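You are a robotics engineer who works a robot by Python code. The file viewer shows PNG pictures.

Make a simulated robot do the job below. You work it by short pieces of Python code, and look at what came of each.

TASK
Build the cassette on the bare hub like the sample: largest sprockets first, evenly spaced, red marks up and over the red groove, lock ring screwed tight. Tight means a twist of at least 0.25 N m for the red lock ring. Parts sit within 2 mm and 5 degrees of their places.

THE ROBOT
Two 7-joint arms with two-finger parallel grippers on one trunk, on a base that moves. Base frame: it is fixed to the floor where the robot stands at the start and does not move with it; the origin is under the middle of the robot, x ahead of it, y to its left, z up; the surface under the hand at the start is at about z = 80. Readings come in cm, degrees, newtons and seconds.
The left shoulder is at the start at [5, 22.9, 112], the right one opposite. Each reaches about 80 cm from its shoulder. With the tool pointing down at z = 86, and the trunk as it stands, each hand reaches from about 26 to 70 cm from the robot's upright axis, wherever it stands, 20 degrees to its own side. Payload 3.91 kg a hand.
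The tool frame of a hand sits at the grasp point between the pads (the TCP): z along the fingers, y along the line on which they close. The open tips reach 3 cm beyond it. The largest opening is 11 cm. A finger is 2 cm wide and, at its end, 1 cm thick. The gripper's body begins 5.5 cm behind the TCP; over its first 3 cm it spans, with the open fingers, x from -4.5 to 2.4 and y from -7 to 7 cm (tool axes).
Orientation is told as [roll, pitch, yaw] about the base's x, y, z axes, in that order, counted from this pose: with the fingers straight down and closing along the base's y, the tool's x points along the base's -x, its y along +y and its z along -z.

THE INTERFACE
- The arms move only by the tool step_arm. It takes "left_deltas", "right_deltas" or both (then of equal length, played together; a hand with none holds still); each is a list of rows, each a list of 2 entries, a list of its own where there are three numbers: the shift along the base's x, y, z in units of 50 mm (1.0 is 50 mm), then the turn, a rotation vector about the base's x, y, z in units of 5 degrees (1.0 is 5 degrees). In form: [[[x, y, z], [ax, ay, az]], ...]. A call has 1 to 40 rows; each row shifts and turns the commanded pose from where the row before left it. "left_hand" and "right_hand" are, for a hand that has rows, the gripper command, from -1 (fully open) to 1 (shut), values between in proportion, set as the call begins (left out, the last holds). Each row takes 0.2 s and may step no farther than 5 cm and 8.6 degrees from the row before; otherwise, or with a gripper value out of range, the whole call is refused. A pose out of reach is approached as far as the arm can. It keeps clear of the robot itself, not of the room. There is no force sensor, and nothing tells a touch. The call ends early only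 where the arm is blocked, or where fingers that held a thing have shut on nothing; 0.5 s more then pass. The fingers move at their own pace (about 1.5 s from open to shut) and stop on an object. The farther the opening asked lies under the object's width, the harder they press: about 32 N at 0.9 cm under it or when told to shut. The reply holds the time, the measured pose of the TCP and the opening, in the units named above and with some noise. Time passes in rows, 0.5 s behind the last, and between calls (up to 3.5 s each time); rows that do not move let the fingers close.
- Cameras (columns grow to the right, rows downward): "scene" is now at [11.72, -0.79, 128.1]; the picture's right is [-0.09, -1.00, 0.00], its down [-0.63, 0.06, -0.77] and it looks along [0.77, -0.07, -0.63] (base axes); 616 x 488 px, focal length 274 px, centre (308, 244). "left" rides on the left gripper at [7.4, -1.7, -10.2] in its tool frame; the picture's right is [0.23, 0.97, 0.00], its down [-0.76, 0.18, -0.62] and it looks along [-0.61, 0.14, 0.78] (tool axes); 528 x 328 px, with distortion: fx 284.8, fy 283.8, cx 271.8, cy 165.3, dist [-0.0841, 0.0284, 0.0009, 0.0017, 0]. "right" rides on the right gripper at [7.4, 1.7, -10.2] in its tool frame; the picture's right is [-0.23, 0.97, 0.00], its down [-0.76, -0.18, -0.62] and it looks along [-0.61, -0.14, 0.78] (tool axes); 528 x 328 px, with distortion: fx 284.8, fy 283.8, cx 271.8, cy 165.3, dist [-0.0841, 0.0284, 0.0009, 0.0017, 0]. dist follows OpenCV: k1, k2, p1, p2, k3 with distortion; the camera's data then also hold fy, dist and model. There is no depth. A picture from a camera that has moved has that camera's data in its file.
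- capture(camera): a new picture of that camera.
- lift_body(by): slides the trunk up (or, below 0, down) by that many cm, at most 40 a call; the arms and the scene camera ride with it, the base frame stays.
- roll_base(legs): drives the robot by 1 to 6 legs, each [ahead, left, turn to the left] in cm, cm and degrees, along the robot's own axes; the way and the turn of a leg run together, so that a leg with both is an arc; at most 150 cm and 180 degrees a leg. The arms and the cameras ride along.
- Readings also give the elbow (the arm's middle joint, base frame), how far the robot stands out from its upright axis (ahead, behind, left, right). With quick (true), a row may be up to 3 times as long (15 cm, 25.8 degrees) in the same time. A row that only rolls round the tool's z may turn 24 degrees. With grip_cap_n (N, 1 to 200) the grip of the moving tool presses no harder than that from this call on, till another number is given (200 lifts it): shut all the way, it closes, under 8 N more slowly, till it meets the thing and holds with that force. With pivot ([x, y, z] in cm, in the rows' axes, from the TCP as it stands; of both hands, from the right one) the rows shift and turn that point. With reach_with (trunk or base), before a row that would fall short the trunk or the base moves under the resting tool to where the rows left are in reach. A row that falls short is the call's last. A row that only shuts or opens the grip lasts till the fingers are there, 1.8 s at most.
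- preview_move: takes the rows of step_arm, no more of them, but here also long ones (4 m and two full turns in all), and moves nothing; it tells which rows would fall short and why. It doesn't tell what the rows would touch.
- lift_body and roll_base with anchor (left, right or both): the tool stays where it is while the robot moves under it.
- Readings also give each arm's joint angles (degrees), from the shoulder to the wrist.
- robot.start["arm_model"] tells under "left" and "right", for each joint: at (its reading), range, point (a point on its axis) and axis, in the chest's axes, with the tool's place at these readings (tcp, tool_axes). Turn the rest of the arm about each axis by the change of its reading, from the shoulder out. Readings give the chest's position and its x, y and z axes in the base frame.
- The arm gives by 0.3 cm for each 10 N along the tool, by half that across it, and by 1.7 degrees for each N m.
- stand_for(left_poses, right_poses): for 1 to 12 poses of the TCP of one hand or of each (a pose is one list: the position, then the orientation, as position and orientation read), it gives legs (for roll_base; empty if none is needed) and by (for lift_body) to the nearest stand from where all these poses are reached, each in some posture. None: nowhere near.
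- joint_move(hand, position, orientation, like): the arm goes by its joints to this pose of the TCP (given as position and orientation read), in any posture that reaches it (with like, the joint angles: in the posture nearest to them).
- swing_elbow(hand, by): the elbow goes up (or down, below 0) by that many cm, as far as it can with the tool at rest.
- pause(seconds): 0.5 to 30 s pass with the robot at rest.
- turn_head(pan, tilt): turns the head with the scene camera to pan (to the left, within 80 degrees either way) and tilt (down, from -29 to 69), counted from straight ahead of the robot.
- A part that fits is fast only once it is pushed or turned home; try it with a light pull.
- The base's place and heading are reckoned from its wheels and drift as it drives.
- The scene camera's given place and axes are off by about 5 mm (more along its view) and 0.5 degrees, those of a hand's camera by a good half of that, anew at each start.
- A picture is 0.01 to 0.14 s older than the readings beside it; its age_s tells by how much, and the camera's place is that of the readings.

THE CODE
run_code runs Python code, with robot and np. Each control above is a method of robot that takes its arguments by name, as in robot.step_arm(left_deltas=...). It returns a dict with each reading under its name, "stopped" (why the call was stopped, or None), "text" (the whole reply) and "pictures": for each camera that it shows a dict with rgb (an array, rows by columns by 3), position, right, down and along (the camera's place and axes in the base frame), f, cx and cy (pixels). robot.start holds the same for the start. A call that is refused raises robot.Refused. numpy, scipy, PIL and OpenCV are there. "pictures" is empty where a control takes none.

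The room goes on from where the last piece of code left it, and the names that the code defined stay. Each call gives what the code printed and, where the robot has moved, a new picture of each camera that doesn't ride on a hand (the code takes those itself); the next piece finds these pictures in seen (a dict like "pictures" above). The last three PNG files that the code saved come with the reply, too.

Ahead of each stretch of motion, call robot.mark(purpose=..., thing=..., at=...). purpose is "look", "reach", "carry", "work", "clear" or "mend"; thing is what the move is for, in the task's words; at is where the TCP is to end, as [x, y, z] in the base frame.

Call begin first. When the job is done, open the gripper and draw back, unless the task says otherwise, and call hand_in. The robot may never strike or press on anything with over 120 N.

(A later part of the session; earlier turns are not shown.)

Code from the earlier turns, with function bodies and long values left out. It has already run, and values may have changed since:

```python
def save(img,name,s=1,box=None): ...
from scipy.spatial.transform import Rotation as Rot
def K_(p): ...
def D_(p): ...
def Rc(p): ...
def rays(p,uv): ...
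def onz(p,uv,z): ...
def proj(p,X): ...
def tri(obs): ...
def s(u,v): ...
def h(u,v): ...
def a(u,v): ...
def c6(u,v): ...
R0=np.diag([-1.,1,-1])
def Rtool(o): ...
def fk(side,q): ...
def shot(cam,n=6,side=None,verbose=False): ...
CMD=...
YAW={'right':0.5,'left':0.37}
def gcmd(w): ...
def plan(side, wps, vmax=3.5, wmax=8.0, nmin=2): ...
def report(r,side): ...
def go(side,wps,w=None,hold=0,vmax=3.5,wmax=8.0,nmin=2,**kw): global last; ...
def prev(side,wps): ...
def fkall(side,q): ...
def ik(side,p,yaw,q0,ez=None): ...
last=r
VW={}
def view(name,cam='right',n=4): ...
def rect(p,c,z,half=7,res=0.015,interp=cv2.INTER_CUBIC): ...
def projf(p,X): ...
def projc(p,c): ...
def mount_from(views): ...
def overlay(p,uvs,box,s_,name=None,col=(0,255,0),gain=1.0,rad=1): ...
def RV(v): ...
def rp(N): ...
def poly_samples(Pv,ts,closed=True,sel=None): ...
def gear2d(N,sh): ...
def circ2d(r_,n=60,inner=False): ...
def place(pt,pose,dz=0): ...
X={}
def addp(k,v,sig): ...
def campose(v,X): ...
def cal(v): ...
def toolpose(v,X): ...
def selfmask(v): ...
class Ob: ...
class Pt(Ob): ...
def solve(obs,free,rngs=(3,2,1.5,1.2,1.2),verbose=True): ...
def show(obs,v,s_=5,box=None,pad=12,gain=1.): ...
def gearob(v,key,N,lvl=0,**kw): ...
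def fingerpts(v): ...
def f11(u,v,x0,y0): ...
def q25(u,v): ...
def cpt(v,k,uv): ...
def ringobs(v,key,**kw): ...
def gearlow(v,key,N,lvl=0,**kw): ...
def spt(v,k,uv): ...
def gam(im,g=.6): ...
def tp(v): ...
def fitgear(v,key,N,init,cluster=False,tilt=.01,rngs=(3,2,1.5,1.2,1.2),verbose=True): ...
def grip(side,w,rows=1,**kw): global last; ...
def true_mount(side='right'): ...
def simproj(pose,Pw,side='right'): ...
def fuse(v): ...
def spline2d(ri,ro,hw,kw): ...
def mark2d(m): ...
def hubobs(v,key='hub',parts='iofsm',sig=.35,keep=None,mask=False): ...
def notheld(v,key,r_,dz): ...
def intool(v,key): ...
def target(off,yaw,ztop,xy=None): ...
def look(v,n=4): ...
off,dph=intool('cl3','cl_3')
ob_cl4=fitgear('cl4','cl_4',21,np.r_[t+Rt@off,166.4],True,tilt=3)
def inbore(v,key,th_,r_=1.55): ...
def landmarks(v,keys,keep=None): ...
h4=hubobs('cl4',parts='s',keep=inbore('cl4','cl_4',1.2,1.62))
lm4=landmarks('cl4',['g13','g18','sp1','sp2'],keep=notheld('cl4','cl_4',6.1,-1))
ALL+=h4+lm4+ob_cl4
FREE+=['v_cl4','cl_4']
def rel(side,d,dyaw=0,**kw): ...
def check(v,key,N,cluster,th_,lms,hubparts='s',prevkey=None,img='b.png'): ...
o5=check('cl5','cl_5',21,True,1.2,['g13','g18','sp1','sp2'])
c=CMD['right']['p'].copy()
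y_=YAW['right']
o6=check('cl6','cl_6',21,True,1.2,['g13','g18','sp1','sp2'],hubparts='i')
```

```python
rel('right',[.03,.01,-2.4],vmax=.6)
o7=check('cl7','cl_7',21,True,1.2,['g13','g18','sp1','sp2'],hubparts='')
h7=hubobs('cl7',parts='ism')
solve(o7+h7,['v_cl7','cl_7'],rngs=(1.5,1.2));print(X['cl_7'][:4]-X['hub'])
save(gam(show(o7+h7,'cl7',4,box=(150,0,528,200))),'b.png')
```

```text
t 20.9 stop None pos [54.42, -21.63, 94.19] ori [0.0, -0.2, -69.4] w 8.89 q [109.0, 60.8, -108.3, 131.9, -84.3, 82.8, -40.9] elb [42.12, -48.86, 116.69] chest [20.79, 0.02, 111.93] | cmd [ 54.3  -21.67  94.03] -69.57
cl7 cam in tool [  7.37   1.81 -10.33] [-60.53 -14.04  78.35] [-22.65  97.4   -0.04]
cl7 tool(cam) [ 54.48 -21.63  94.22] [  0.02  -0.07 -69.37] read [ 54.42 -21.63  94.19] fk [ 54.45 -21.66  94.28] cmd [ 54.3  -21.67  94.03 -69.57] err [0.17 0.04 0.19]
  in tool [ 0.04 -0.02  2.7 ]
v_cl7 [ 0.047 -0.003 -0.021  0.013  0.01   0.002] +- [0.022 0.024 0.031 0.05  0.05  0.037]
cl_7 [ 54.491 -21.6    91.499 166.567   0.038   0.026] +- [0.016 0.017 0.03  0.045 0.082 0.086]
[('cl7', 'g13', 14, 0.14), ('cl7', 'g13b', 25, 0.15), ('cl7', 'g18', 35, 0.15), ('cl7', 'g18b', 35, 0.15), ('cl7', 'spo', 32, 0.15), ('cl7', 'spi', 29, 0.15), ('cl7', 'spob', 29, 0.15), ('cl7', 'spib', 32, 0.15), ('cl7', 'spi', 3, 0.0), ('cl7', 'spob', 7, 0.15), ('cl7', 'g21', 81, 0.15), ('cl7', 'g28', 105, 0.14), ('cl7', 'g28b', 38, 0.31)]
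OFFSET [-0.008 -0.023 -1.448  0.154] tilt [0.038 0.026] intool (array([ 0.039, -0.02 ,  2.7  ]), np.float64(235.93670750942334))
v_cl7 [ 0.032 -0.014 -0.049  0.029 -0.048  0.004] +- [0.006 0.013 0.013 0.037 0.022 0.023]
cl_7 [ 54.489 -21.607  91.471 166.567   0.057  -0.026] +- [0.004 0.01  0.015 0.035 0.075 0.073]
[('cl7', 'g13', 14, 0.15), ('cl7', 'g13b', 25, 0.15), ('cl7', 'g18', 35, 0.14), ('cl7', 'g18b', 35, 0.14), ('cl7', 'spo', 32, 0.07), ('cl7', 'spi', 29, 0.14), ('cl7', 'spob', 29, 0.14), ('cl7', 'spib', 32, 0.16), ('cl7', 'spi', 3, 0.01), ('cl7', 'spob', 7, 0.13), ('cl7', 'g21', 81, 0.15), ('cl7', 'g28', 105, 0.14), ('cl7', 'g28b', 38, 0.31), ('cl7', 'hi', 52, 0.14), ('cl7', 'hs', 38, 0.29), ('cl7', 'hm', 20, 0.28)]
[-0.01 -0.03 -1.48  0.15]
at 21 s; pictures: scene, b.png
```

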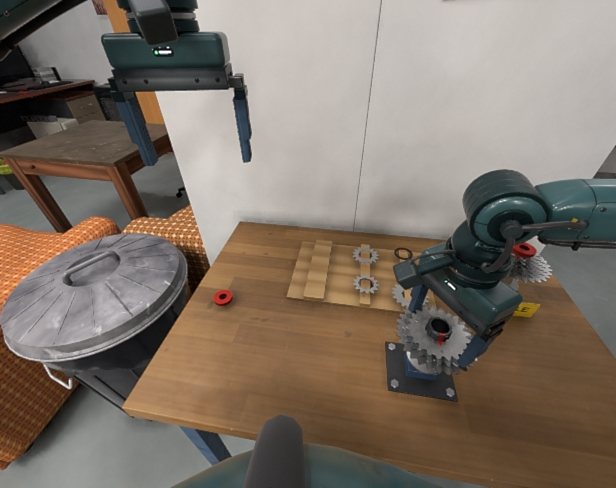

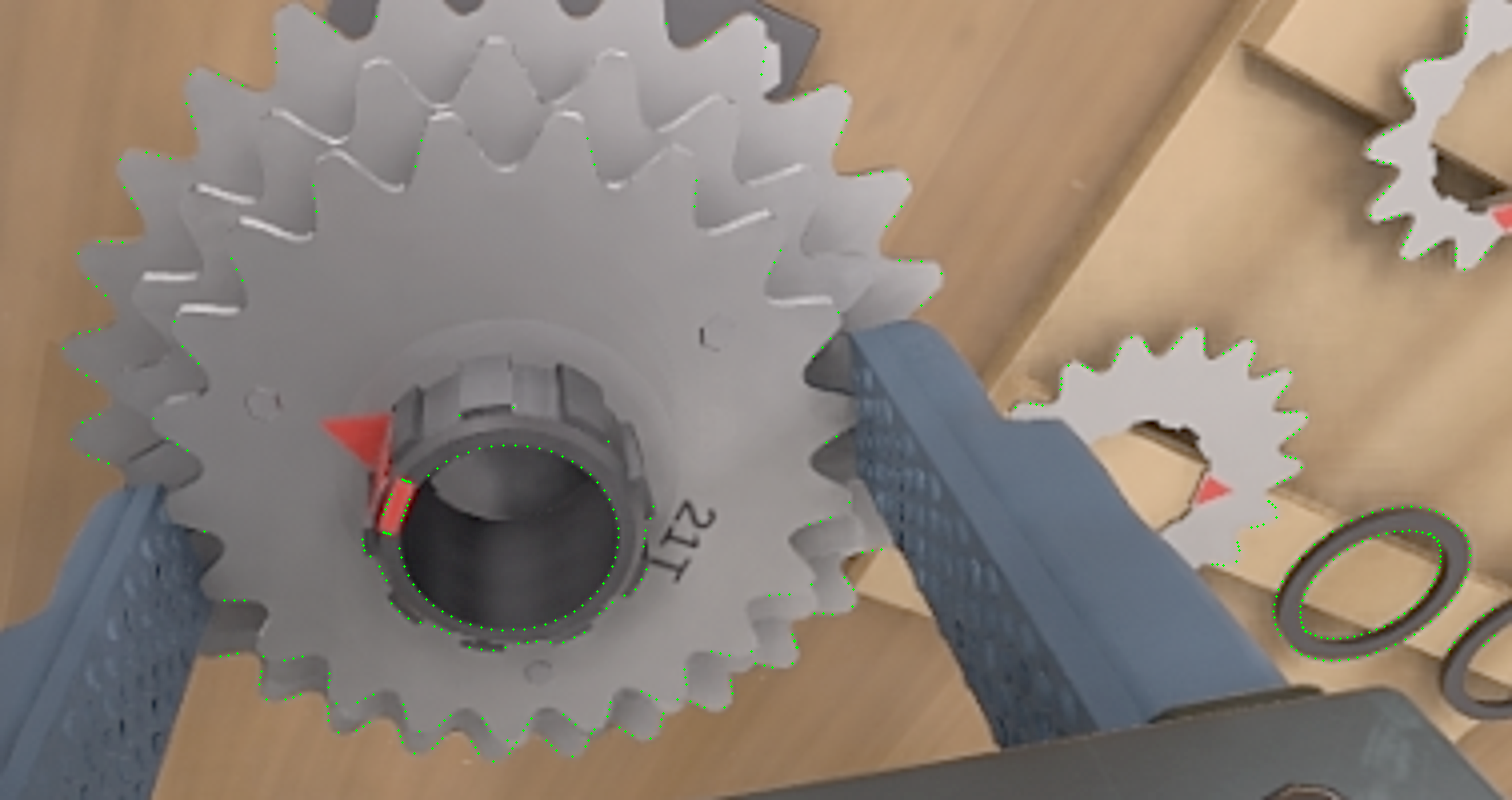

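```python
def release(side,w,wps,wait=2,**kw):
    global last
    rows,path=plan(side,wps,**kw)
    last=robot.step_arm(**{side+'_deltas':[[[0,0,0],[0,0,0]]]*wait+rows,side+'_hand':gcmd(w)})
    CMD[side]['p']=path[-1,:3].copy();YAW[side]=float(path[-1,3]);report(last,side);return last
ALL+=o5+o6+o7+h7;FREE+=['v_cl5','v_cl6','v_cl7','cl_5','cl_6','cl_7']
solve(ALL,FREE,rngs=(1.2,),verbose=False)
with np.printoptions(precision=3):
    for k in ['m_right','hub','sp1','sp2','g18','g15','g13','cl_7']: print(k,X[k])
c=CMD['right']['p'].copy()
robot.mark(purpose="clear",thing="largest sprockets (the cluster)",at=[54.8,-21.7,97.5])
release('right',9.9,[(c[0]+.1,c[1],95.5,-69.5),(c[0]+.5,c[1],97.5,-68)],vmax=2.5)
sp=X['sp1']
robot.mark(purpose="reach",thing="first spacer",at=[float(sp[0]),float(sp[1]),float(sp[2]+2.6)])
go('right',[(62,-23.5,98.5,-55),(71,-25.6,94.5,-40),(sp[0]-.3,sp[1],88.5,-32),(sp[0]-.05,sp[1],85.7,-32)],w=5.8)
p=look('sa0')
def fitring(v,key,init,tilt=.01,verbose=True,rngs=(3,2,1.5,1.2,1.2),which=slice(None)):
    addp(key,np.r_[init[:3],0,0,0],[1,1,1,1e-3,tilt,tilt]);ob=ringobs(v,key)[which]
    solve(ob,[key],rngs,verbose);t,Rt=toolpose(v,X);print('  in tool',np.round(Rt.T@(X[key][:3]-t),3),'world d',np.round(X[key][:3]-t,3));return ob
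ob=fitring('sa0','sa_0',X['sp1'])
save(show(ob,'sa0',2.5,box=(0,0,528,328)),'a.png')
```

```text
m_right [-0.213  0.004  0.206 -0.127 -0.116  0.128]
hub [ 54.483 -21.572  92.961 166.377]
sp1 [ 77.173 -27.131  81.875   0.   ]
sp2 [ 83.014 -28.543  81.877   0.   ]
g18 [ 69.678 -25.316  81.76    6.388]
g15 [ 83.305 -18.824  81.768 106.323]
g13 [ 73.333 -16.5    82.077 -63.598]
cl_7 [ 54.472 -21.6    91.488 166.538   0.044   0.024]
t 22.6 stop None pos [54.79, -21.76, 97.63] ori [0.0, -0.1, -68.0] w 9.88 q [112.2, 60.8, -104.6, 130.4, -78.7, 87.0, -43.7] elb [41.84, -49.0, 117.75] chest [20.82, 0.02, 111.91] | cmd [ 54.8  -21.67  97.5 ] -68.0
t 25.1 stop None pos [77.18, -27.12, 85.69] ori [0.0, 0.2, -31.9] w 5.84 q [91.9, 39.0, -107.5, 71.2, -83.0, 75.1, -116.6] elb [51.3, -40.72, 112.11] chest [20.86, -0.0, 111.92] | cmd [ 77.12 -27.13  85.7 ] -32.0
sa0 cam in tool [  7.41   1.74 -10.33] [-60.81 -14.18  78.11] [-22.81  97.37  -0.08]
sa0 tool(cam) [ 77.17 -27.14  85.71] [  0.06   0.21 -31.92] read [ 77.18 -27.12  85.69] fk [ 77.15 -27.16  85.75] cmd [ 77.12 -27.13  85.7  -32.  ] err [ 0.05 -0.    0.01]
sa_0 [ 77.132 -27.104  81.874  -0.     -0.     -0.   ] +- [0.005 0.005 0.014 0.001 0.01  0.01 ]
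[('sa0', 'spo', 37, 0.15), ('sa0', 'spi', 26, 0.22), ('sa0', 'spob', 25, 0.15), ('sa0', 'spib', 36, 0.15)]
  in tool [0.04 0.   3.83] world d [-0.04  0.03 -3.83]
at 25 s; pictures: scene, a.png
```

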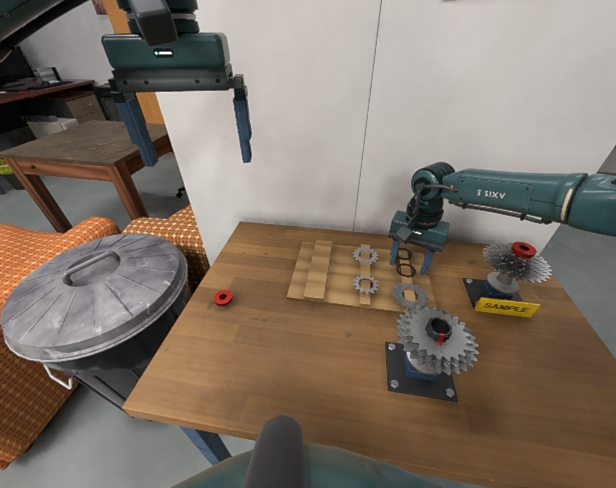

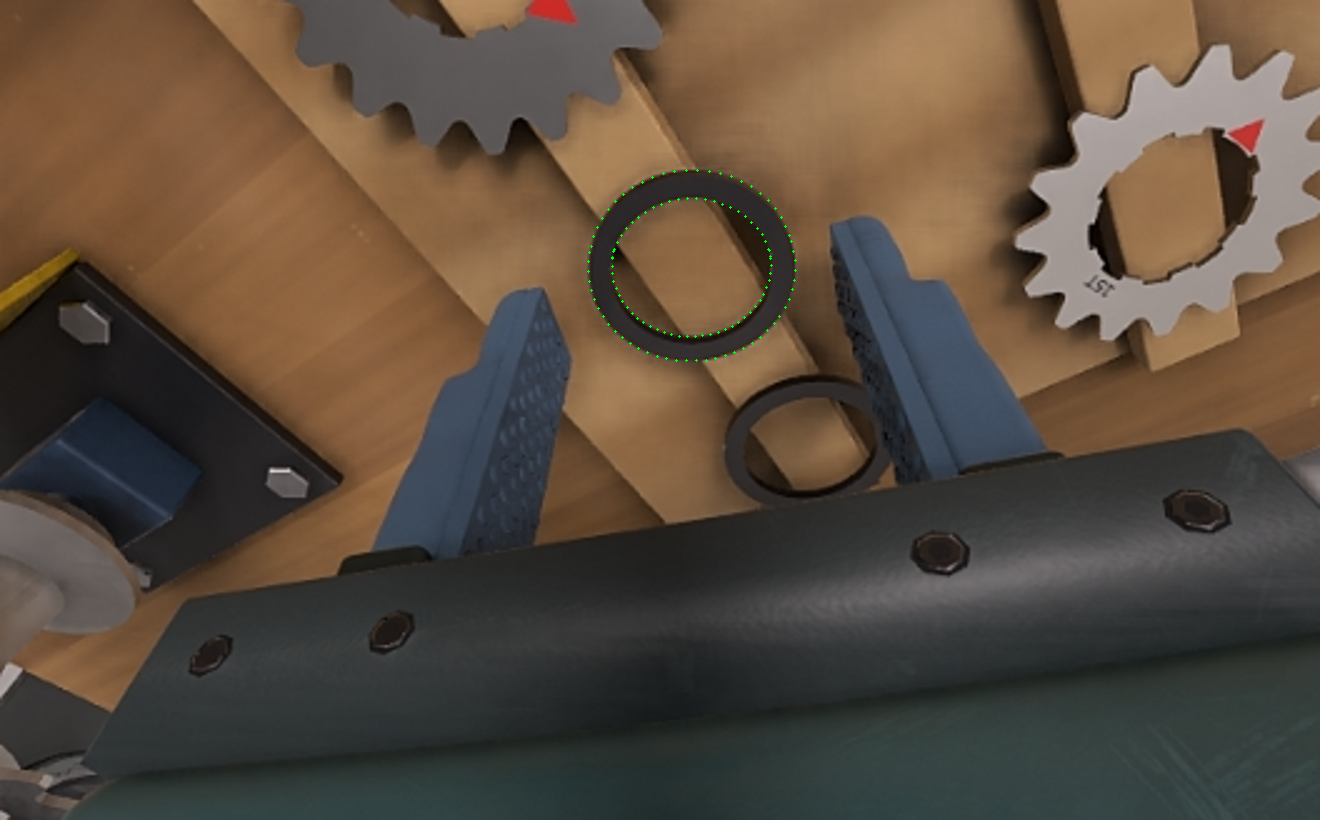

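```python
rel('right',[-.04,.03,-1.27],vmax=1.0)
grip('right',3.4,grip_cap_n=25)
p=look('sa1')
ob=fitring('sa1','sa_1',X['sp1'],tilt=3)
save(show(ob,'sa1',2.5,box=(0,0,528,328)),'a.png')
```

```text
t 26.0 stop None pos [77.16, -27.23, 84.53] ori [-0.1, 0.0, -32.0] w 5.84 q [90.6, 38.6, -107.7, 70.5, -83.5, 73.9, -116.7] elb [51.68, -40.53, 111.71] chest [20.87, -0.0, 111.92] | cmd [ 77.08 -27.1   84.43] -32.0
t 27.1 stop None pos [77.16, -27.23, 84.54] ori [0.0, 0.0, -32.0] w 4.32 q [90.6, 38.6, -107.7, 70.5, -83.5, 73.9, -116.7] elb [51.68, -40.53, 111.71] chest [20.86, 0.01, 111.92] | cmd [ 77.08 -27.1   84.43] -32.0
sa1 cam in tool [  7.29   1.89 -10.36] [-60.55 -14.1   78.32] [-22.66  97.4    0.01]
sa1 tool(cam) [ 77.21 -27.17  84.52] [  0.03   0.14 -31.96] read [ 77.16 -27.23  84.54] fk [ 77.17 -27.17  84.53] cmd [ 77.08 -27.1   84.43 -32.  ] err [ 0.12 -0.07  0.09]
sa_1 [ 77.141 -27.155  81.912  -0.     -0.789  -0.031] +- [0.01  0.009 0.027 0.001 0.3   0.305]
[('sa1', 'spo', 22, 0.14), ('sa1', 'spi', 25, 0.17), ('sa1', 'spob', 23, 0.16), ('sa1', 'spib', 33, 0.16)]
  in tool [ 0.06 -0.02  2.61] world d [-0.07  0.02 -2.61]
at 27 s; pictures: scene, a.png
```

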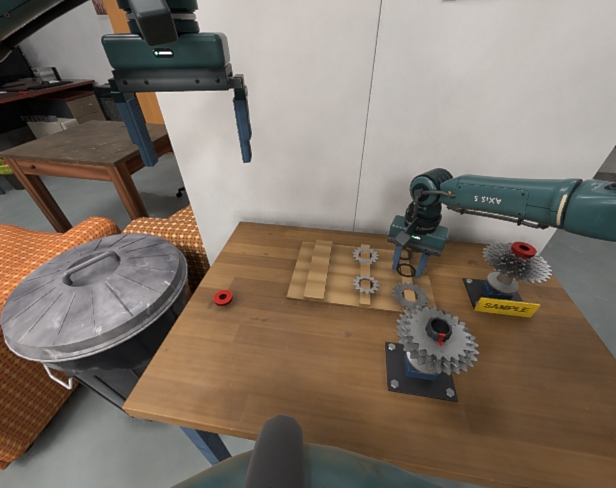

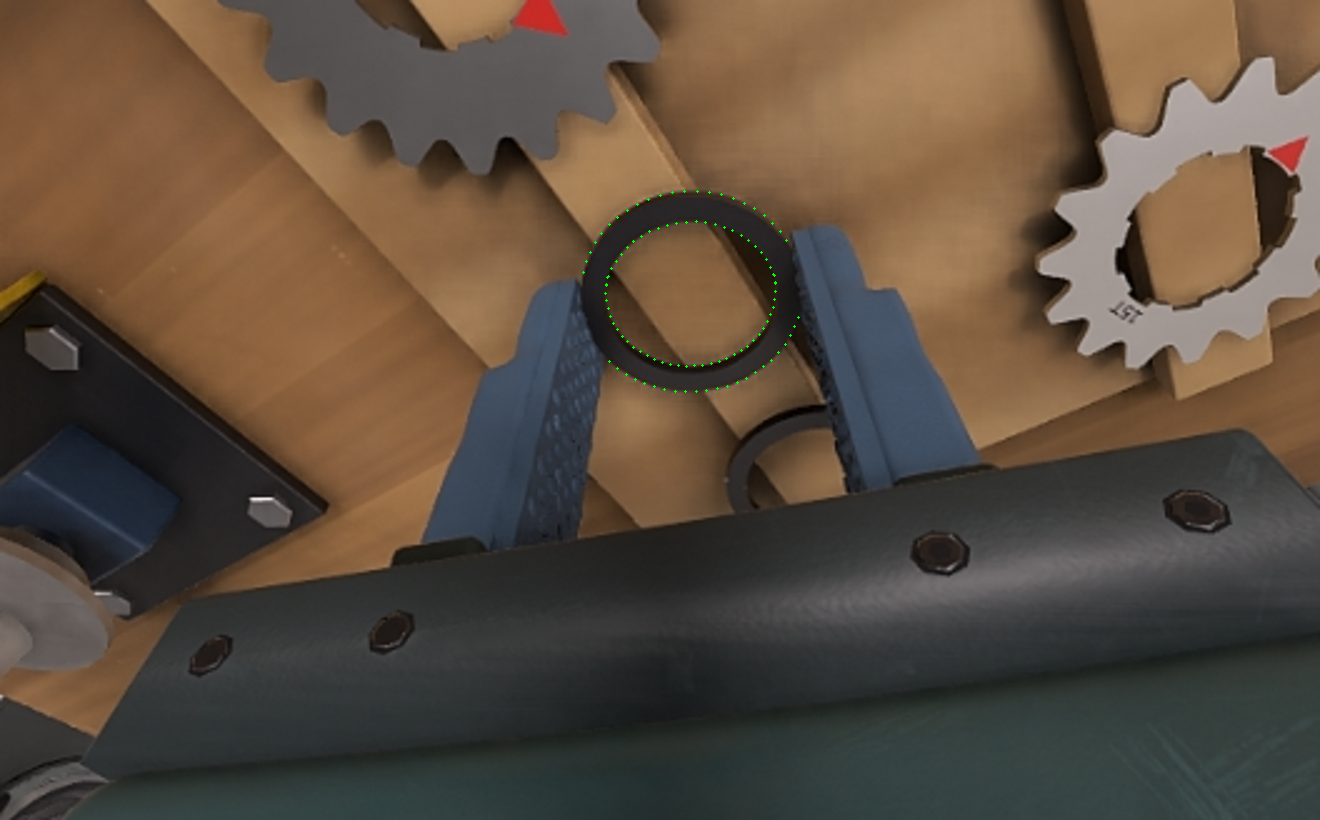

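```python
fitring('sa1','sa_1',X['sp1'],tilt=.01,verbose=False)
off,_=intool('sa1','sa_1')
BIAS=np.array([.20,.06,0,0])
T=target(off,-75,X['hub'][2]+.3+.4)-BIAS;print(T)
c=CMD['right']['p'].copy()
robot.mark(purpose="carry",thing="first spacer onto the hub",at=[54.5,-21.6,94.5])
go('right',[(c[0],c[1],86.5,-32),(73,-26.2,92.5,-42),(65,-24,97.5,-60),(T[0]+1.5,T[1]-.2,97.5,-75),(T[0]+.2,T[1],T[2]+.5,-75),tuple(T)],vmax=2.8)
X['clh']=X['cl_7'][:4].copy();addp('clh',X['clh'],[.05,.05,.05,.5])
def annulus_free(v,key,ri,ro,th_):
    a_=inbore(v,key,th_,ri);b_=notheld(v,key,ro,0);c_=notheld(v,key,ro,-th_)
    return lambda Pw,uv: a_(Pw,uv)|(b_(Pw,uv)&c_(Pw,uv))
def nothub(v,r_=1.85,depth=1.5):
    def f(Pw,uv):
        t,_=campose(v,X);ok=True
        for z in X['hub'][2]-np.linspace(0,depth,5):
            Q=t+(Pw-t)*((z-t[2])/(Pw[:,2]-t[2]))[:,None];ok=ok&(np.linalg.norm(Q[:,:2]-X['hub'][:2],axis=1)>r_)
        return ok
    return f
def checkring(v,key,lms,stack=(),tilt=1.0,depth=1.5):
    p=look(v);addp('v_'+v,np.zeros(6),[.05]*3+[.07]*3)
    t,Rt=toolpose(v,X)
    addp(key,np.r_[t+Rt@off,0,0,0],[1,1,1,1e-3,tilt,tilt])
    ob=ringobs(v,key,keep=nothub(v,depth=depth))
    fr=annulus_free(v,key,1.65,2.4,.3)
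    hb=hubobs(v,parts='is',keep=fr)
    lm=landmarks(v,lms,keep=notheld(v,'clh',6.1,-1))+[gearob(v,'clh',21,keep=fr),gearob(v,'clh',28,2,keep=fr)]+[gearob(v,k,N,keep=fr) for k,N in stack]
    solve(hb+lm+ob,['v_'+v,key],rngs=(2.5,2,1.5,1.2,1.2))
    with np.printoptions(precision=3): 
        t,Rt=toolpose(v,X)
        print('OFFSET',X[key][:3]-X['hub'][:3],'by old grip',t+Rt@off-X['hub'][:3],'tilt',X[key][4:],'intool',intool(v,key)[0],'arm err',t-p['cmd'][:3])
    save(np.hstack([gam(show(hb+ob,v,7,box=(222,60,332,170))),gam(overlay(p,[],(222,60,332,170),7))]),'b.png')
    save(show(lm,v,2.5,box=(0,0,528,328)),'a.png')
    return hb+lm+ob
osa2=checkring('sa2','sa_2',['g13','g18','sp2'])
```

```text
in tool [ 0.08 -0.02  2.57] world d [-0.08  0.03 -2.57]
[ 54.32 -21.7   96.23 -75.  ]
t 30.1 stop None pos [54.36, -21.64, 96.28] ori [-0.3, -0.2, -75.2] w 4.32 q [111.9, 60.7, -106.8, 131.5, -80.3, 85.2, -35.6] elb [42.16, -48.99, 117.8] chest [20.86, -0.0, 111.91] | cmd [ 54.32 -21.7   96.23] -75.0
sa2 cam in tool [  7.33   1.74 -10.4 ] [-60.53 -14.    78.36] [-22.57  97.43  -0.04]
sa2 tool(cam) [ 54.39 -21.63  96.35] [ -0.29  -0.09 -75.15] read [ 54.36 -21.64  96.28] fk [ 54.36 -21.64  96.42] cmd [ 54.32 -21.7   96.23 -75.  ] err [0.07 0.07 0.12]
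v_sa2 [ 0.057  0.031 -0.001 -0.054 -0.043  0.004] +- [0.007 0.012 0.009 0.032 0.02  0.018]
sa_2 [ 54.413 -21.654  93.697  -0.      1.115   0.56 ] +- [0.007 0.019 0.034 0.001 0.514 0.395]
[('sa2', 'hi', 32, 0.15), ('sa2', 'hs', 29, 0.29), ('sa2', 'g13', 14, 0.14), ('sa2', 'g13b', 14, 0.22), ('sa2', 'g18', 67, 0.14), ('sa2', 'g18b', 61, 0.15), ('sa2', 'spo', 1, 0.3), ('sa2', 'spob', 12, 0.16), ('sa2', 'g21', 56, 0.15), ('sa2', 'g28', 88, 0.15), ('sa2', 'spo', 22, 0.01), ('sa2', 'spi', 1, 0.58), ('sa2', 'spob', 9, 0.16), ('sa2', 'spib', 29, 0.15)]
OFFSET [-0.07  -0.083  0.737] by old grip [-0.075  0.018  0.825] tilt [1.115 0.56 ] intool [-0.021 -0.04   2.662] arm err [0.134 0.088 0.125]
at 30 s; pictures: scene, b.png, a.png
```

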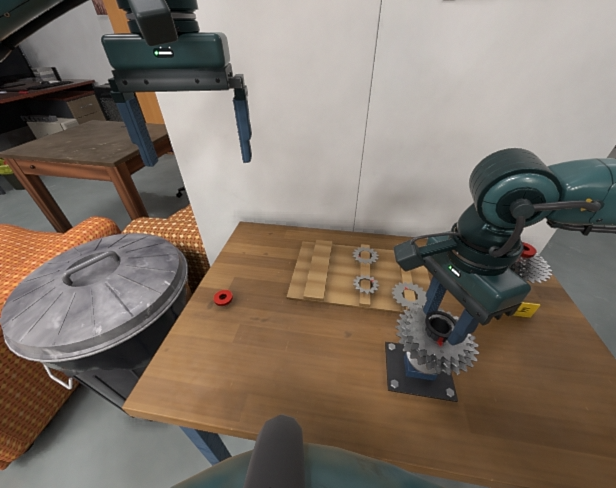

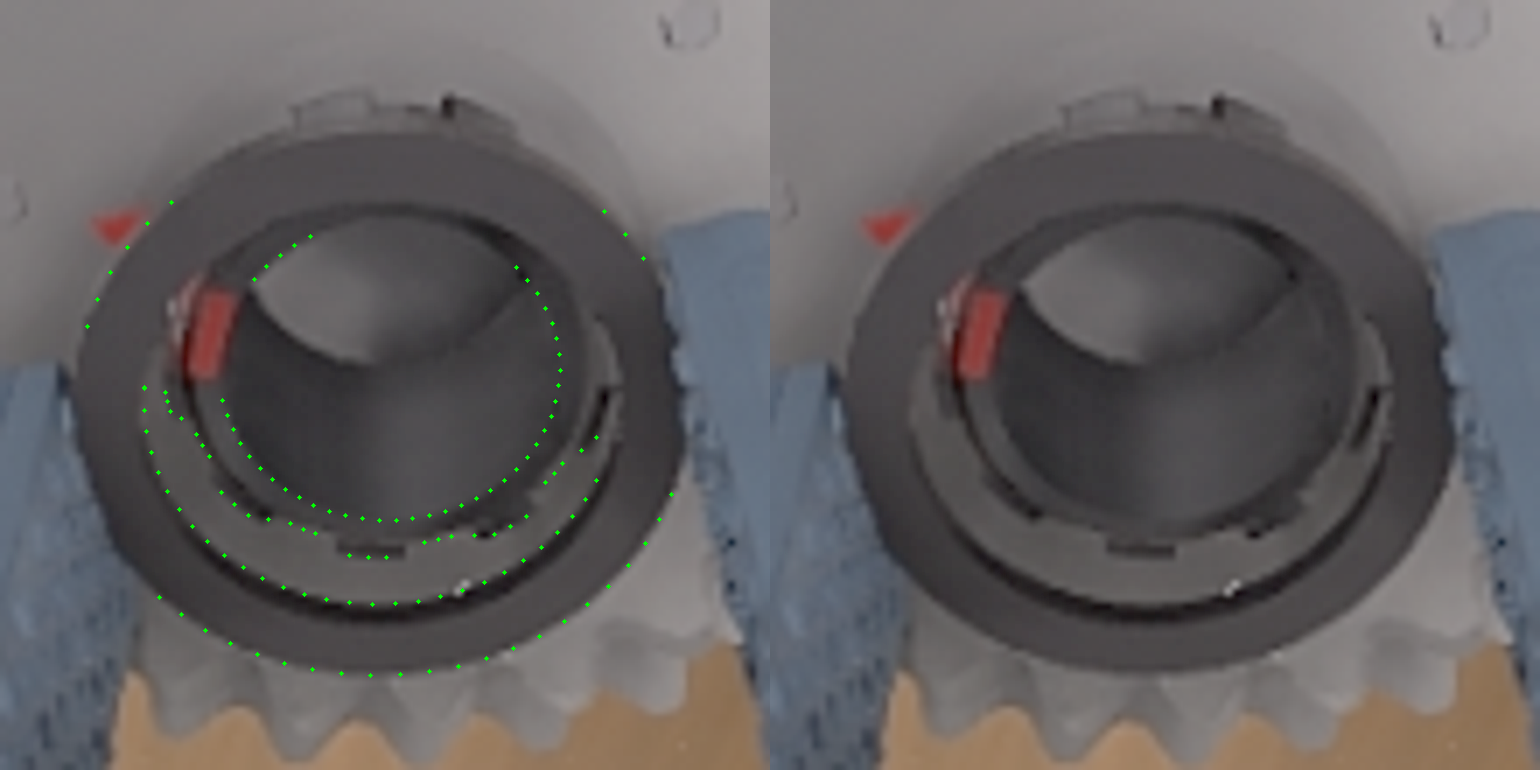

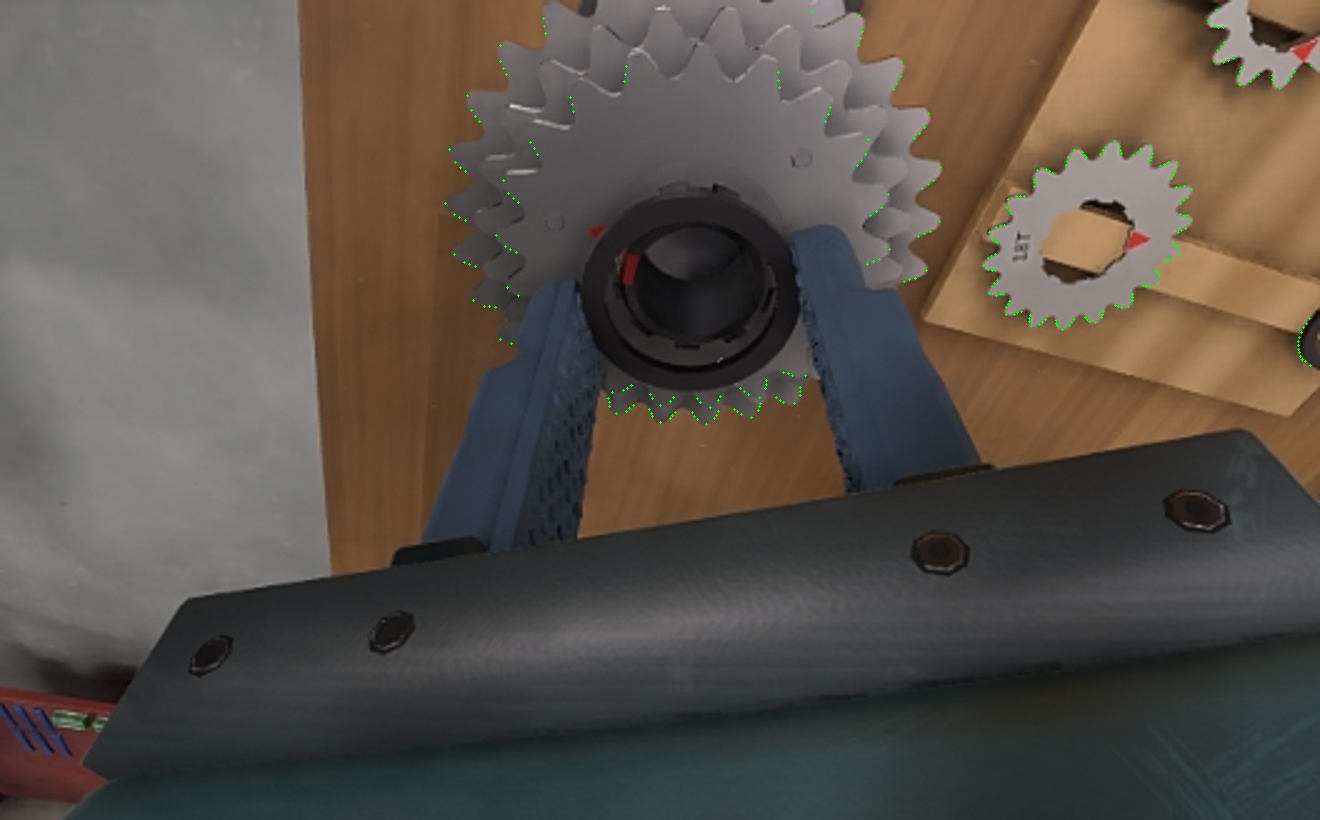

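```python
def heldringobs(v,key):
    return [Ob(v,lambda X:place(circ2d(X['spd'][1]),X[key]),[key,'spd'],name='spo',face='all'),
            Ob(v,lambda X:place(circ2d(X['spd'][0],inner=True),X[key]),[key,'spd'],name='spi',thr=3),
            Ob(v,lambda X:place(circ2d(X['spd'][0],inner=True),X[key],-X['spd'][2]),[key,'spd'],face='toward',name='spib')]
ob=heldringobs('sa2','sa_2');solve(ob,['sa_2'],rngs=(2,1.5,1.2,1.2))
with np.printoptions(precision=3): print(X['sa_2'][:3]-X['hub'][:3],intool('sa2','sa_2')[0],off)
save(np.hstack([gam(show(ob,'sa2',7,box=(222,60,332,170))),gam(overlay(VW['sa1'],np.concatenate([o.uv(X)[o.ok] for o in ob]),(222,60,332,170),7,rad=2))]),'b.png')
```

```text
sa_2 [ 54.413 -21.548  93.783   0.     -0.465   0.671] +- [0.004 0.014 0.027 0.001 0.294 0.257]
[('sa2', 'spo', 39, 0.15), ('sa2', 'spi', 24, 0.16), ('sa2', 'spib', 36, 0.14)]
[-0.07   0.023  0.822] [ 0.081 -0.013  2.576] [ 0.077 -0.02   2.573]
at 30 s; pictures: b.png
```

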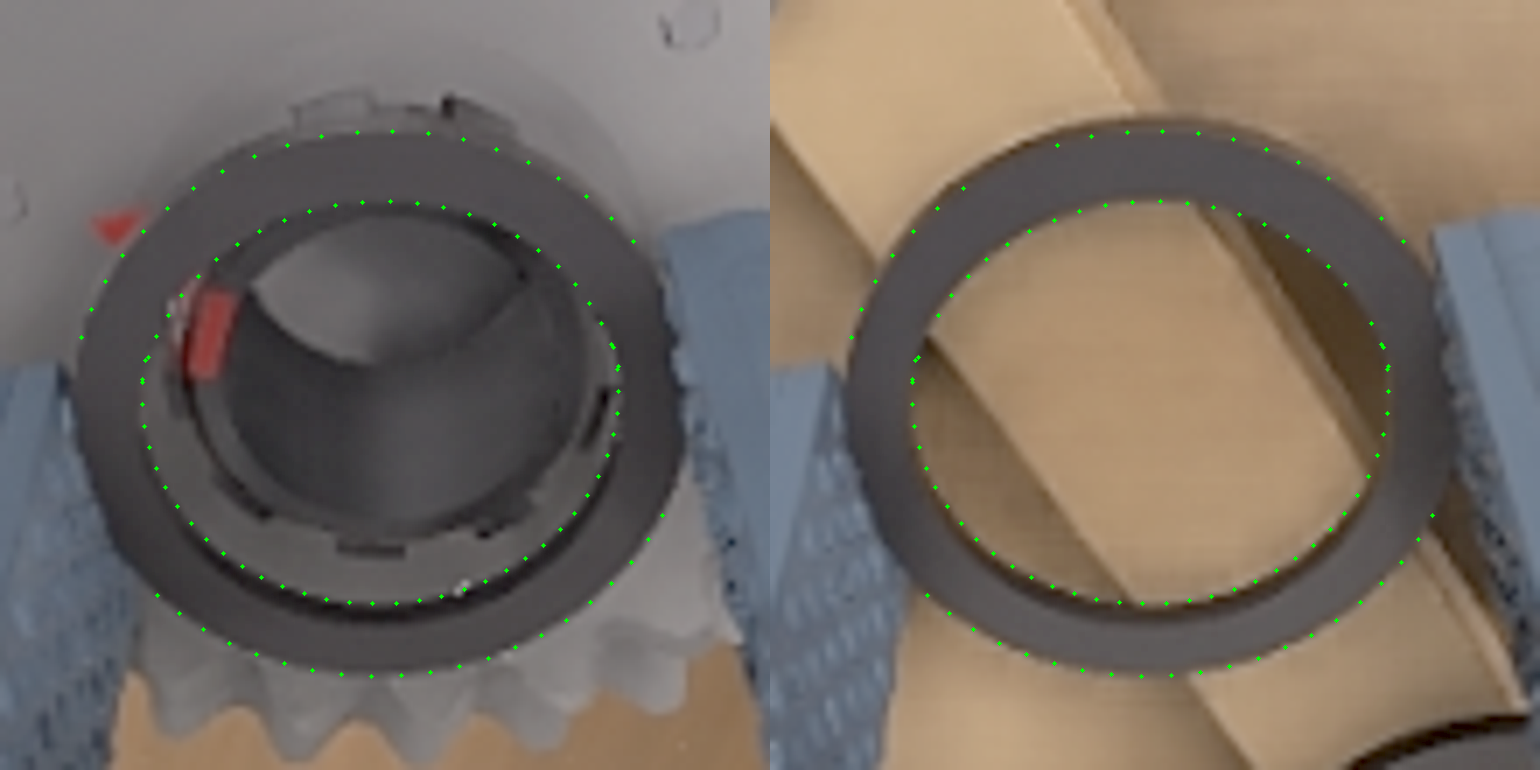

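```python
def checkring(v,key,lms,stack=(),tilt=1.0,hp='is'):
    p=look(v);addp('v_'+v,np.zeros(6),[.05]*3+[.07]*3)
    t,Rt=toolpose(v,X)
    addp(key,np.r_[t+Rt@off,0,0,0],[1,1,1,1e-3,tilt,tilt])
    ob=heldringobs(v,key)
    fr=annulus_free(v,key,1.65,2.4,.3)
    hb=hubobs(v,parts=hp,keep=fr if X[key][2]>X['hub'][2] else None)
    lm=landmarks(v,lms,keep=notheld(v,'clh',6.1,-1))+[gearob(v,'clh',21,keep=fr),gearob(v,'clh',28,2,keep=fr)]+[gearob(v,k,N,keep=fr) for k,N in stack]
    solve(hb+lm+ob,['v_'+v,key],rngs=(2,1.5,1.2,1.2))
    with np.printoptions(precision=3): 
        t,Rt=toolpose(v,X)
        print('OFFSET',X[key][:3]-X['hub'][:3],'by old grip',t+Rt@off-X['hub'][:3],'tilt',X[key][4:],'intool',intool(v,key)[0],'arm err',t-p['cmd'][:3])
    save(np.hstack([gam(show(hb+ob,v,7,box=(222,60,332,170))),gam(overlay(p,[],(222,60,332,170),7))]),'b.png')
    return hb+lm+ob
rel('right',[.06,-.035,-.45],vmax=.5)
osa3=checkring('sa3','sa_3',['g13','g18','sp2'])
```

```text
t 31.8 stop None pos [54.31, -21.78, 95.86] ori [-0.1, -0.2, -75.1] w 4.32 q [111.1, 61.2, -107.2, 131.8, -81.5, 84.5, -35.7] elb [41.97, -49.04, 117.34] chest [20.87, 0.02, 111.91] | cmd [ 54.38 -21.74  95.78] -75.0
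sa3 cam in tool [  7.25   1.85 -10.21] [-60.5  -14.38  78.32] [-23.01  97.32   0.1 ]
sa3 tool(cam) [ 54.38 -21.79  95.8 ] [ -0.1   -0.02 -75.18] read [ 54.31 -21.78  95.86] fk [ 54.35 -21.78  95.82] cmd [ 54.38 -21.74  95.78 -75.  ] err [-0.   -0.05  0.01]
v_sa3 [ 0.037  0.049 -0.032 -0.072 -0.013  0.133] +- [0.006 0.01  0.009 0.03  0.019 0.018]
sa_3 [ 54.4   -21.687  93.18   -0.     -0.648   0.661] +- [0.004 0.016 0.031 0.001 0.324 0.258]
[('sa3', 'hi', 39, 0.15), ('sa3', 'hs', 22, 0.15), ('sa3', 'g13', 14, 0.15), ('sa3', 'g13b', 13, 0.16), ('sa3', 'g18', 67, 0.15), ('sa3', 'g18b', 62, 0.15), ('sa3', 'spob', 8, 0.22), ('sa3', 'g21', 52, 0.22), ('sa3', 'g28', 89, 0.15), ('sa3', 'spo', 41, 0.15), ('sa3', 'spi', 26, 0.3), ('sa3', 'spib', 30, 0.28)]
OFFSET [-0.083 -0.115  0.219] by old grip [-0.09  -0.114  0.24 ] tilt [-0.648  0.661] intool [ 0.074 -0.013  2.595] arm err [ 0.053 -0.014 -0.01 ]
at 32 s; pictures: scene, b.png
```

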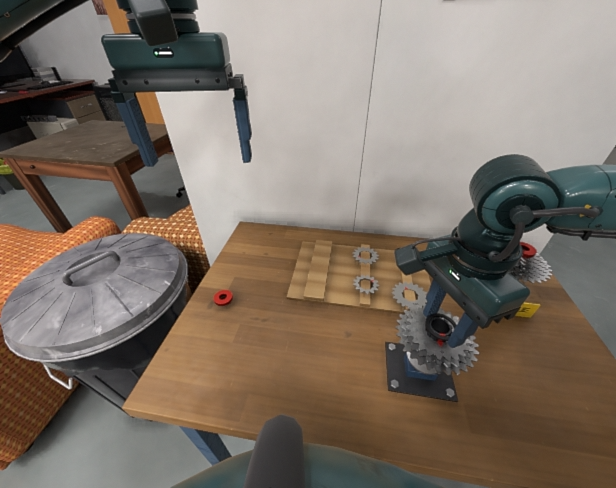

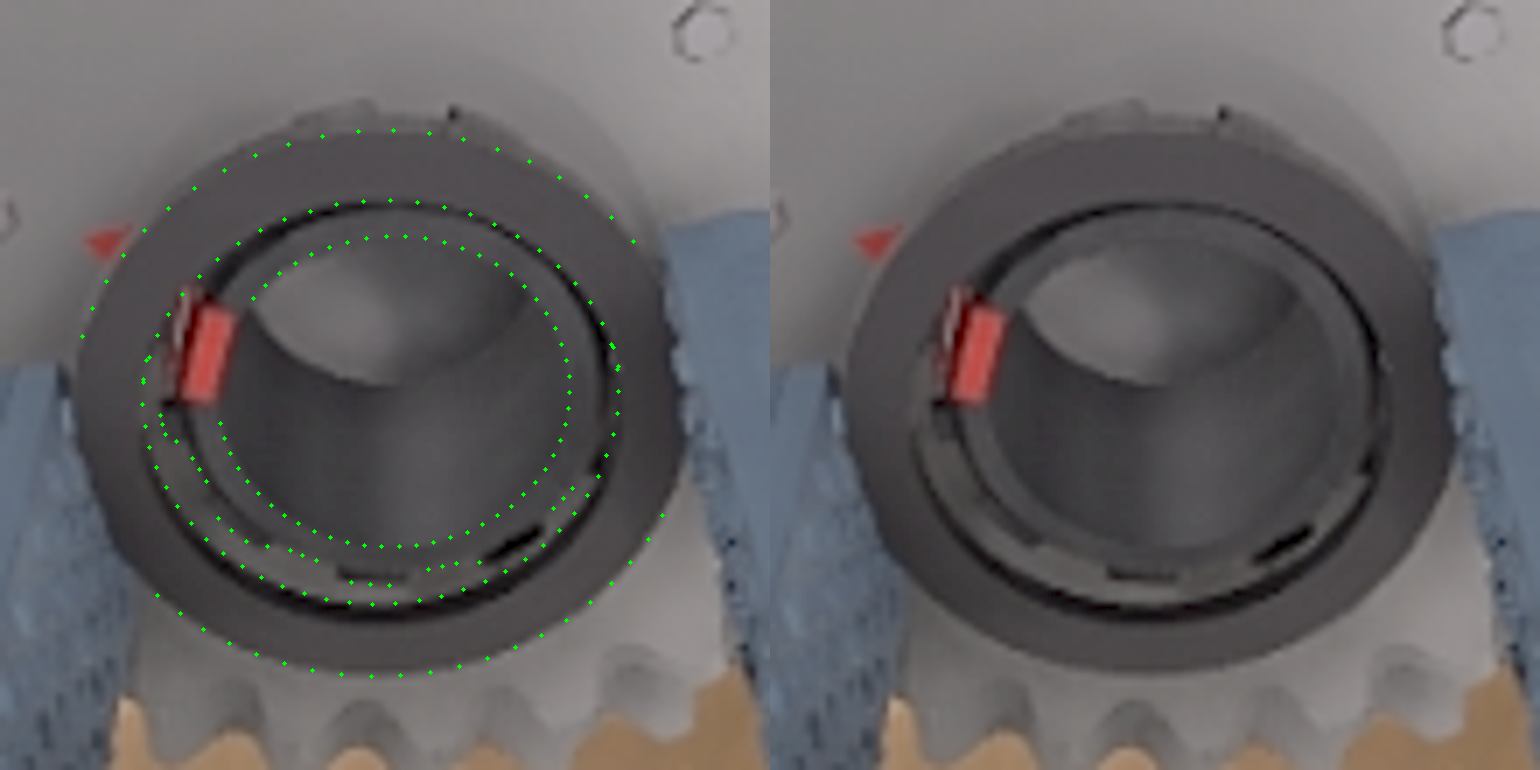

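```python
rel('right',[.09,.10,0.0],nmin=1)
osa4=checkring('sa4','sa_4',['g13','g18','sp2'])
```

```text
t 32.5 stop None pos [54.27, -21.66, 95.83] ori [-0.1, -0.2, -75.1] w 4.32 q [111.0, 60.9, -107.1, 131.7, -81.5, 84.5, -35.5] elb [42.01, -48.9, 117.59] chest [20.86, 0.01, 111.91] | cmd [ 54.47 -21.64  95.78] -75.0
sa4 cam in tool [  7.25   1.8  -10.33] [-60.55 -14.29  78.29] [-22.98  97.32  -0.02]
sa4 tool(cam) [ 54.38 -21.67  95.81] [ -0.1   -0.06 -75.18] read [ 54.27 -21.66  95.83] fk [ 54.39 -21.67  95.82] cmd [ 54.47 -21.64  95.78 -75.  ] err [-0.1  -0.04  0.02]
v_sa4 [ 0.051  0.032 -0.052 -0.054  0.043  0.117] +- [0.006 0.01  0.009 0.03  0.019 0.018]
sa_4 [ 54.394 -21.616  93.119  -0.     -1.079   0.553] +- [0.005 0.018 0.034 0.001 0.358 0.278]
[('sa4', 'hi', 44, 0.16), ('sa4', 'hs', 11, 0.43), ('sa4', 'g13', 14, 0.15), ('sa4', 'g13b', 14, 0.23), ('sa4', 'g18', 67, 0.15), ('sa4', 'g18b', 61, 0.15), ('sa4', 'spob', 9, 0.15), ('sa4', 'g21', 61, 0.16), ('sa4', 'g28', 87, 0.15), ('sa4', 'spo', 35, 0.15), ('sa4', 'spi', 25, 0.16), ('sa4', 'spib', 27, 0.15)]
OFFSET [-0.088 -0.045  0.158] by old grip [-0.092 -0.016  0.23 ] tilt [-1.079  0.553] intool [ 0.048 -0.024  2.645] arm err [-0.037 -0.015 -0.02 ]
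at 32 s; pictures: scene, b.png
```

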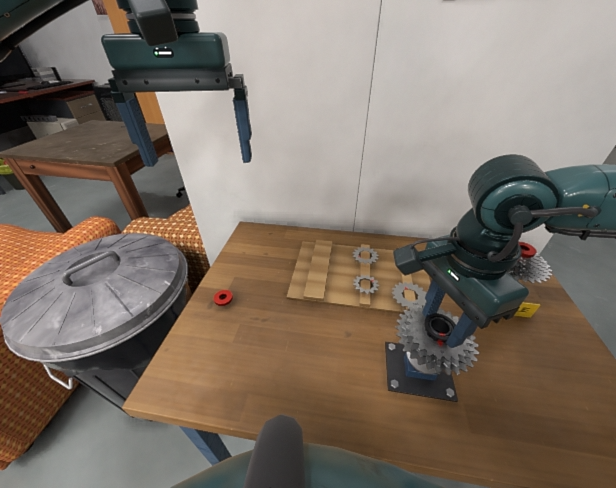

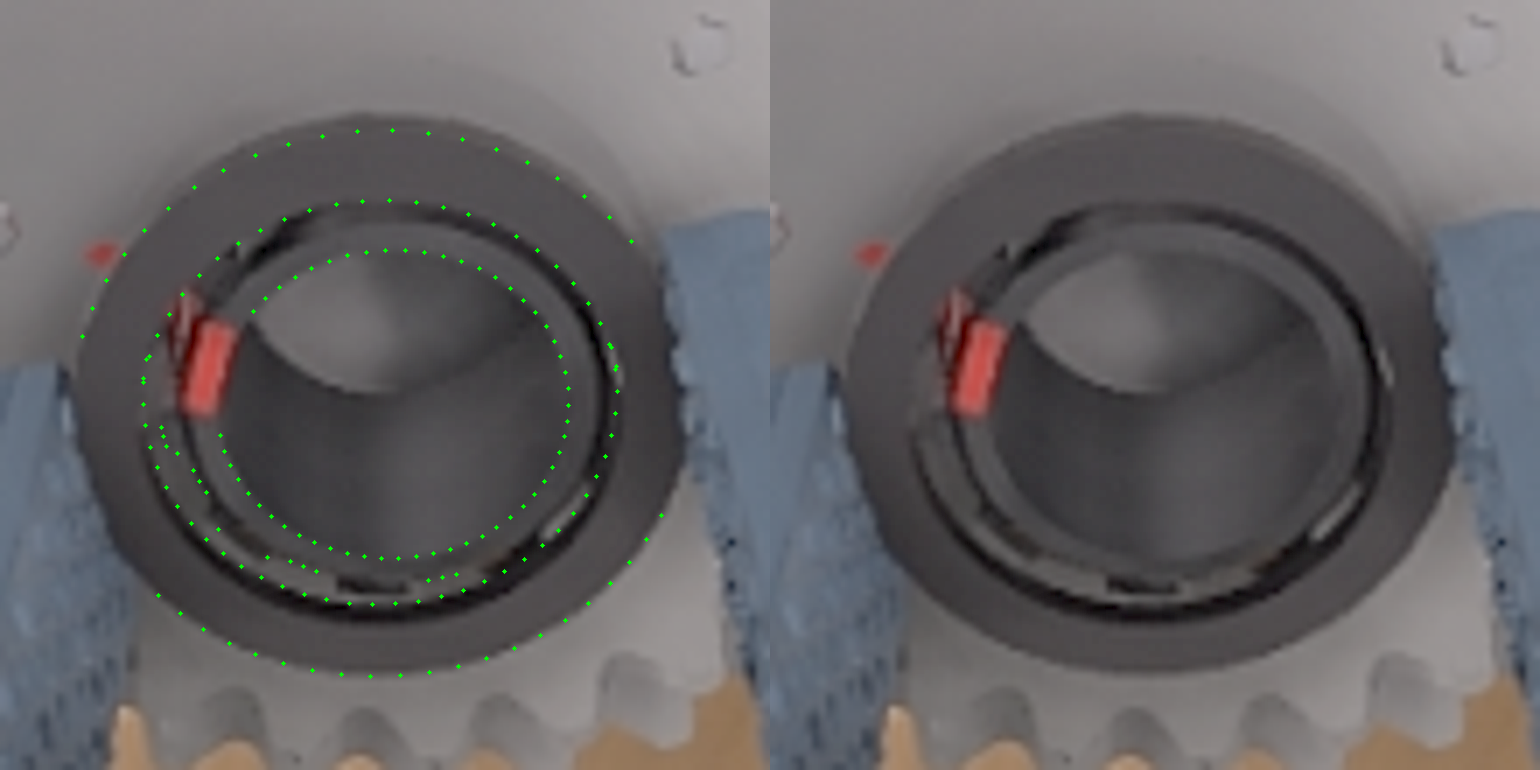

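```python
def rows_rel(side,ds,**kw):
    global last
    ds=np.array(ds,float)
    last=robot.step_arm(**{side+'_deltas':[[[float(v) for v in d[:3]/5],[0.,0.,float(d[3]/5) if len(d)>3 else 0.]] for d in ds]},**kw)
    CMD[side]['p']=CMD[side]['p']+ds[:,:3].sum(0)
    if ds.shape[1]>3: YAW[side]+=float(ds[:,3].sum())
    report(last,side);return last
rows_rel('right',[[.12,.01,0],[0,0,-.05],[0,0,-.12],[0,0,-.15],[0,0,-.1]])
osa5=checkring('sa5','sa_5',['g13','g18','sp2'],hp='i',tilt=3)
```

```text
t 33.9 stop None pos [54.51, -21.61, 95.2] ori [-0.1, -0.2, -75.1] w 4.32 q [110.2, 60.7, -107.5, 131.7, -82.4, 83.9, -35.5] elb [41.92, -48.92, 117.18] chest [20.86, -0.0, 111.91] | cmd [ 54.59 -21.63  95.36] -75.0
sa5 cam in tool [  7.3    1.76 -10.41] [-60.57 -14.25  78.28] [-22.85  97.35   0.04]
sa5 tool(cam) [ 54.48 -21.61  95.22] [ -0.16  -0.05 -75.04] read [ 54.51 -21.61  95.2 ] fk [ 54.41 -21.61  95.25] cmd [ 54.59 -21.63  95.36 -75.  ] err [-0.11  0.02 -0.14]
v_sa5 [ 0.044 -0.008 -0.008 -0.049 -0.067  0.021] +- [0.006 0.01  0.008 0.03  0.018 0.019]
sa_5 [ 54.512 -21.563  92.624  -0.     -1.411   0.378] +- [0.004 0.017 0.032 0.001 0.38  0.315]
[('sa5', 'hi', 50, 0.15), ('sa5', 'g13', 13, 0.0), ('sa5', 'g13b', 15, 0.15), ('sa5', 'g18', 67, 0.15), ('sa5', 'g18b', 61, 0.15), ('sa5', 'spob', 3, 0.44), ('sa5', 'g21', 55, 0.15), ('sa5', 'g28', 87, 0.15), ('sa5', 'spo', 35, 0.15), ('sa5', 'spi', 24, 0.26), ('sa5', 'spib', 25, 0.79)]
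OFFSET [ 0.029  0.008 -0.337] by old grip [ 0.018  0.01  -0.311] tilt [-1.411  0.378] intool [ 0.072 -0.01   2.599] arm err [-0.049  0.002 -0.141]
at 34 s; pictures: scene, b.png
```

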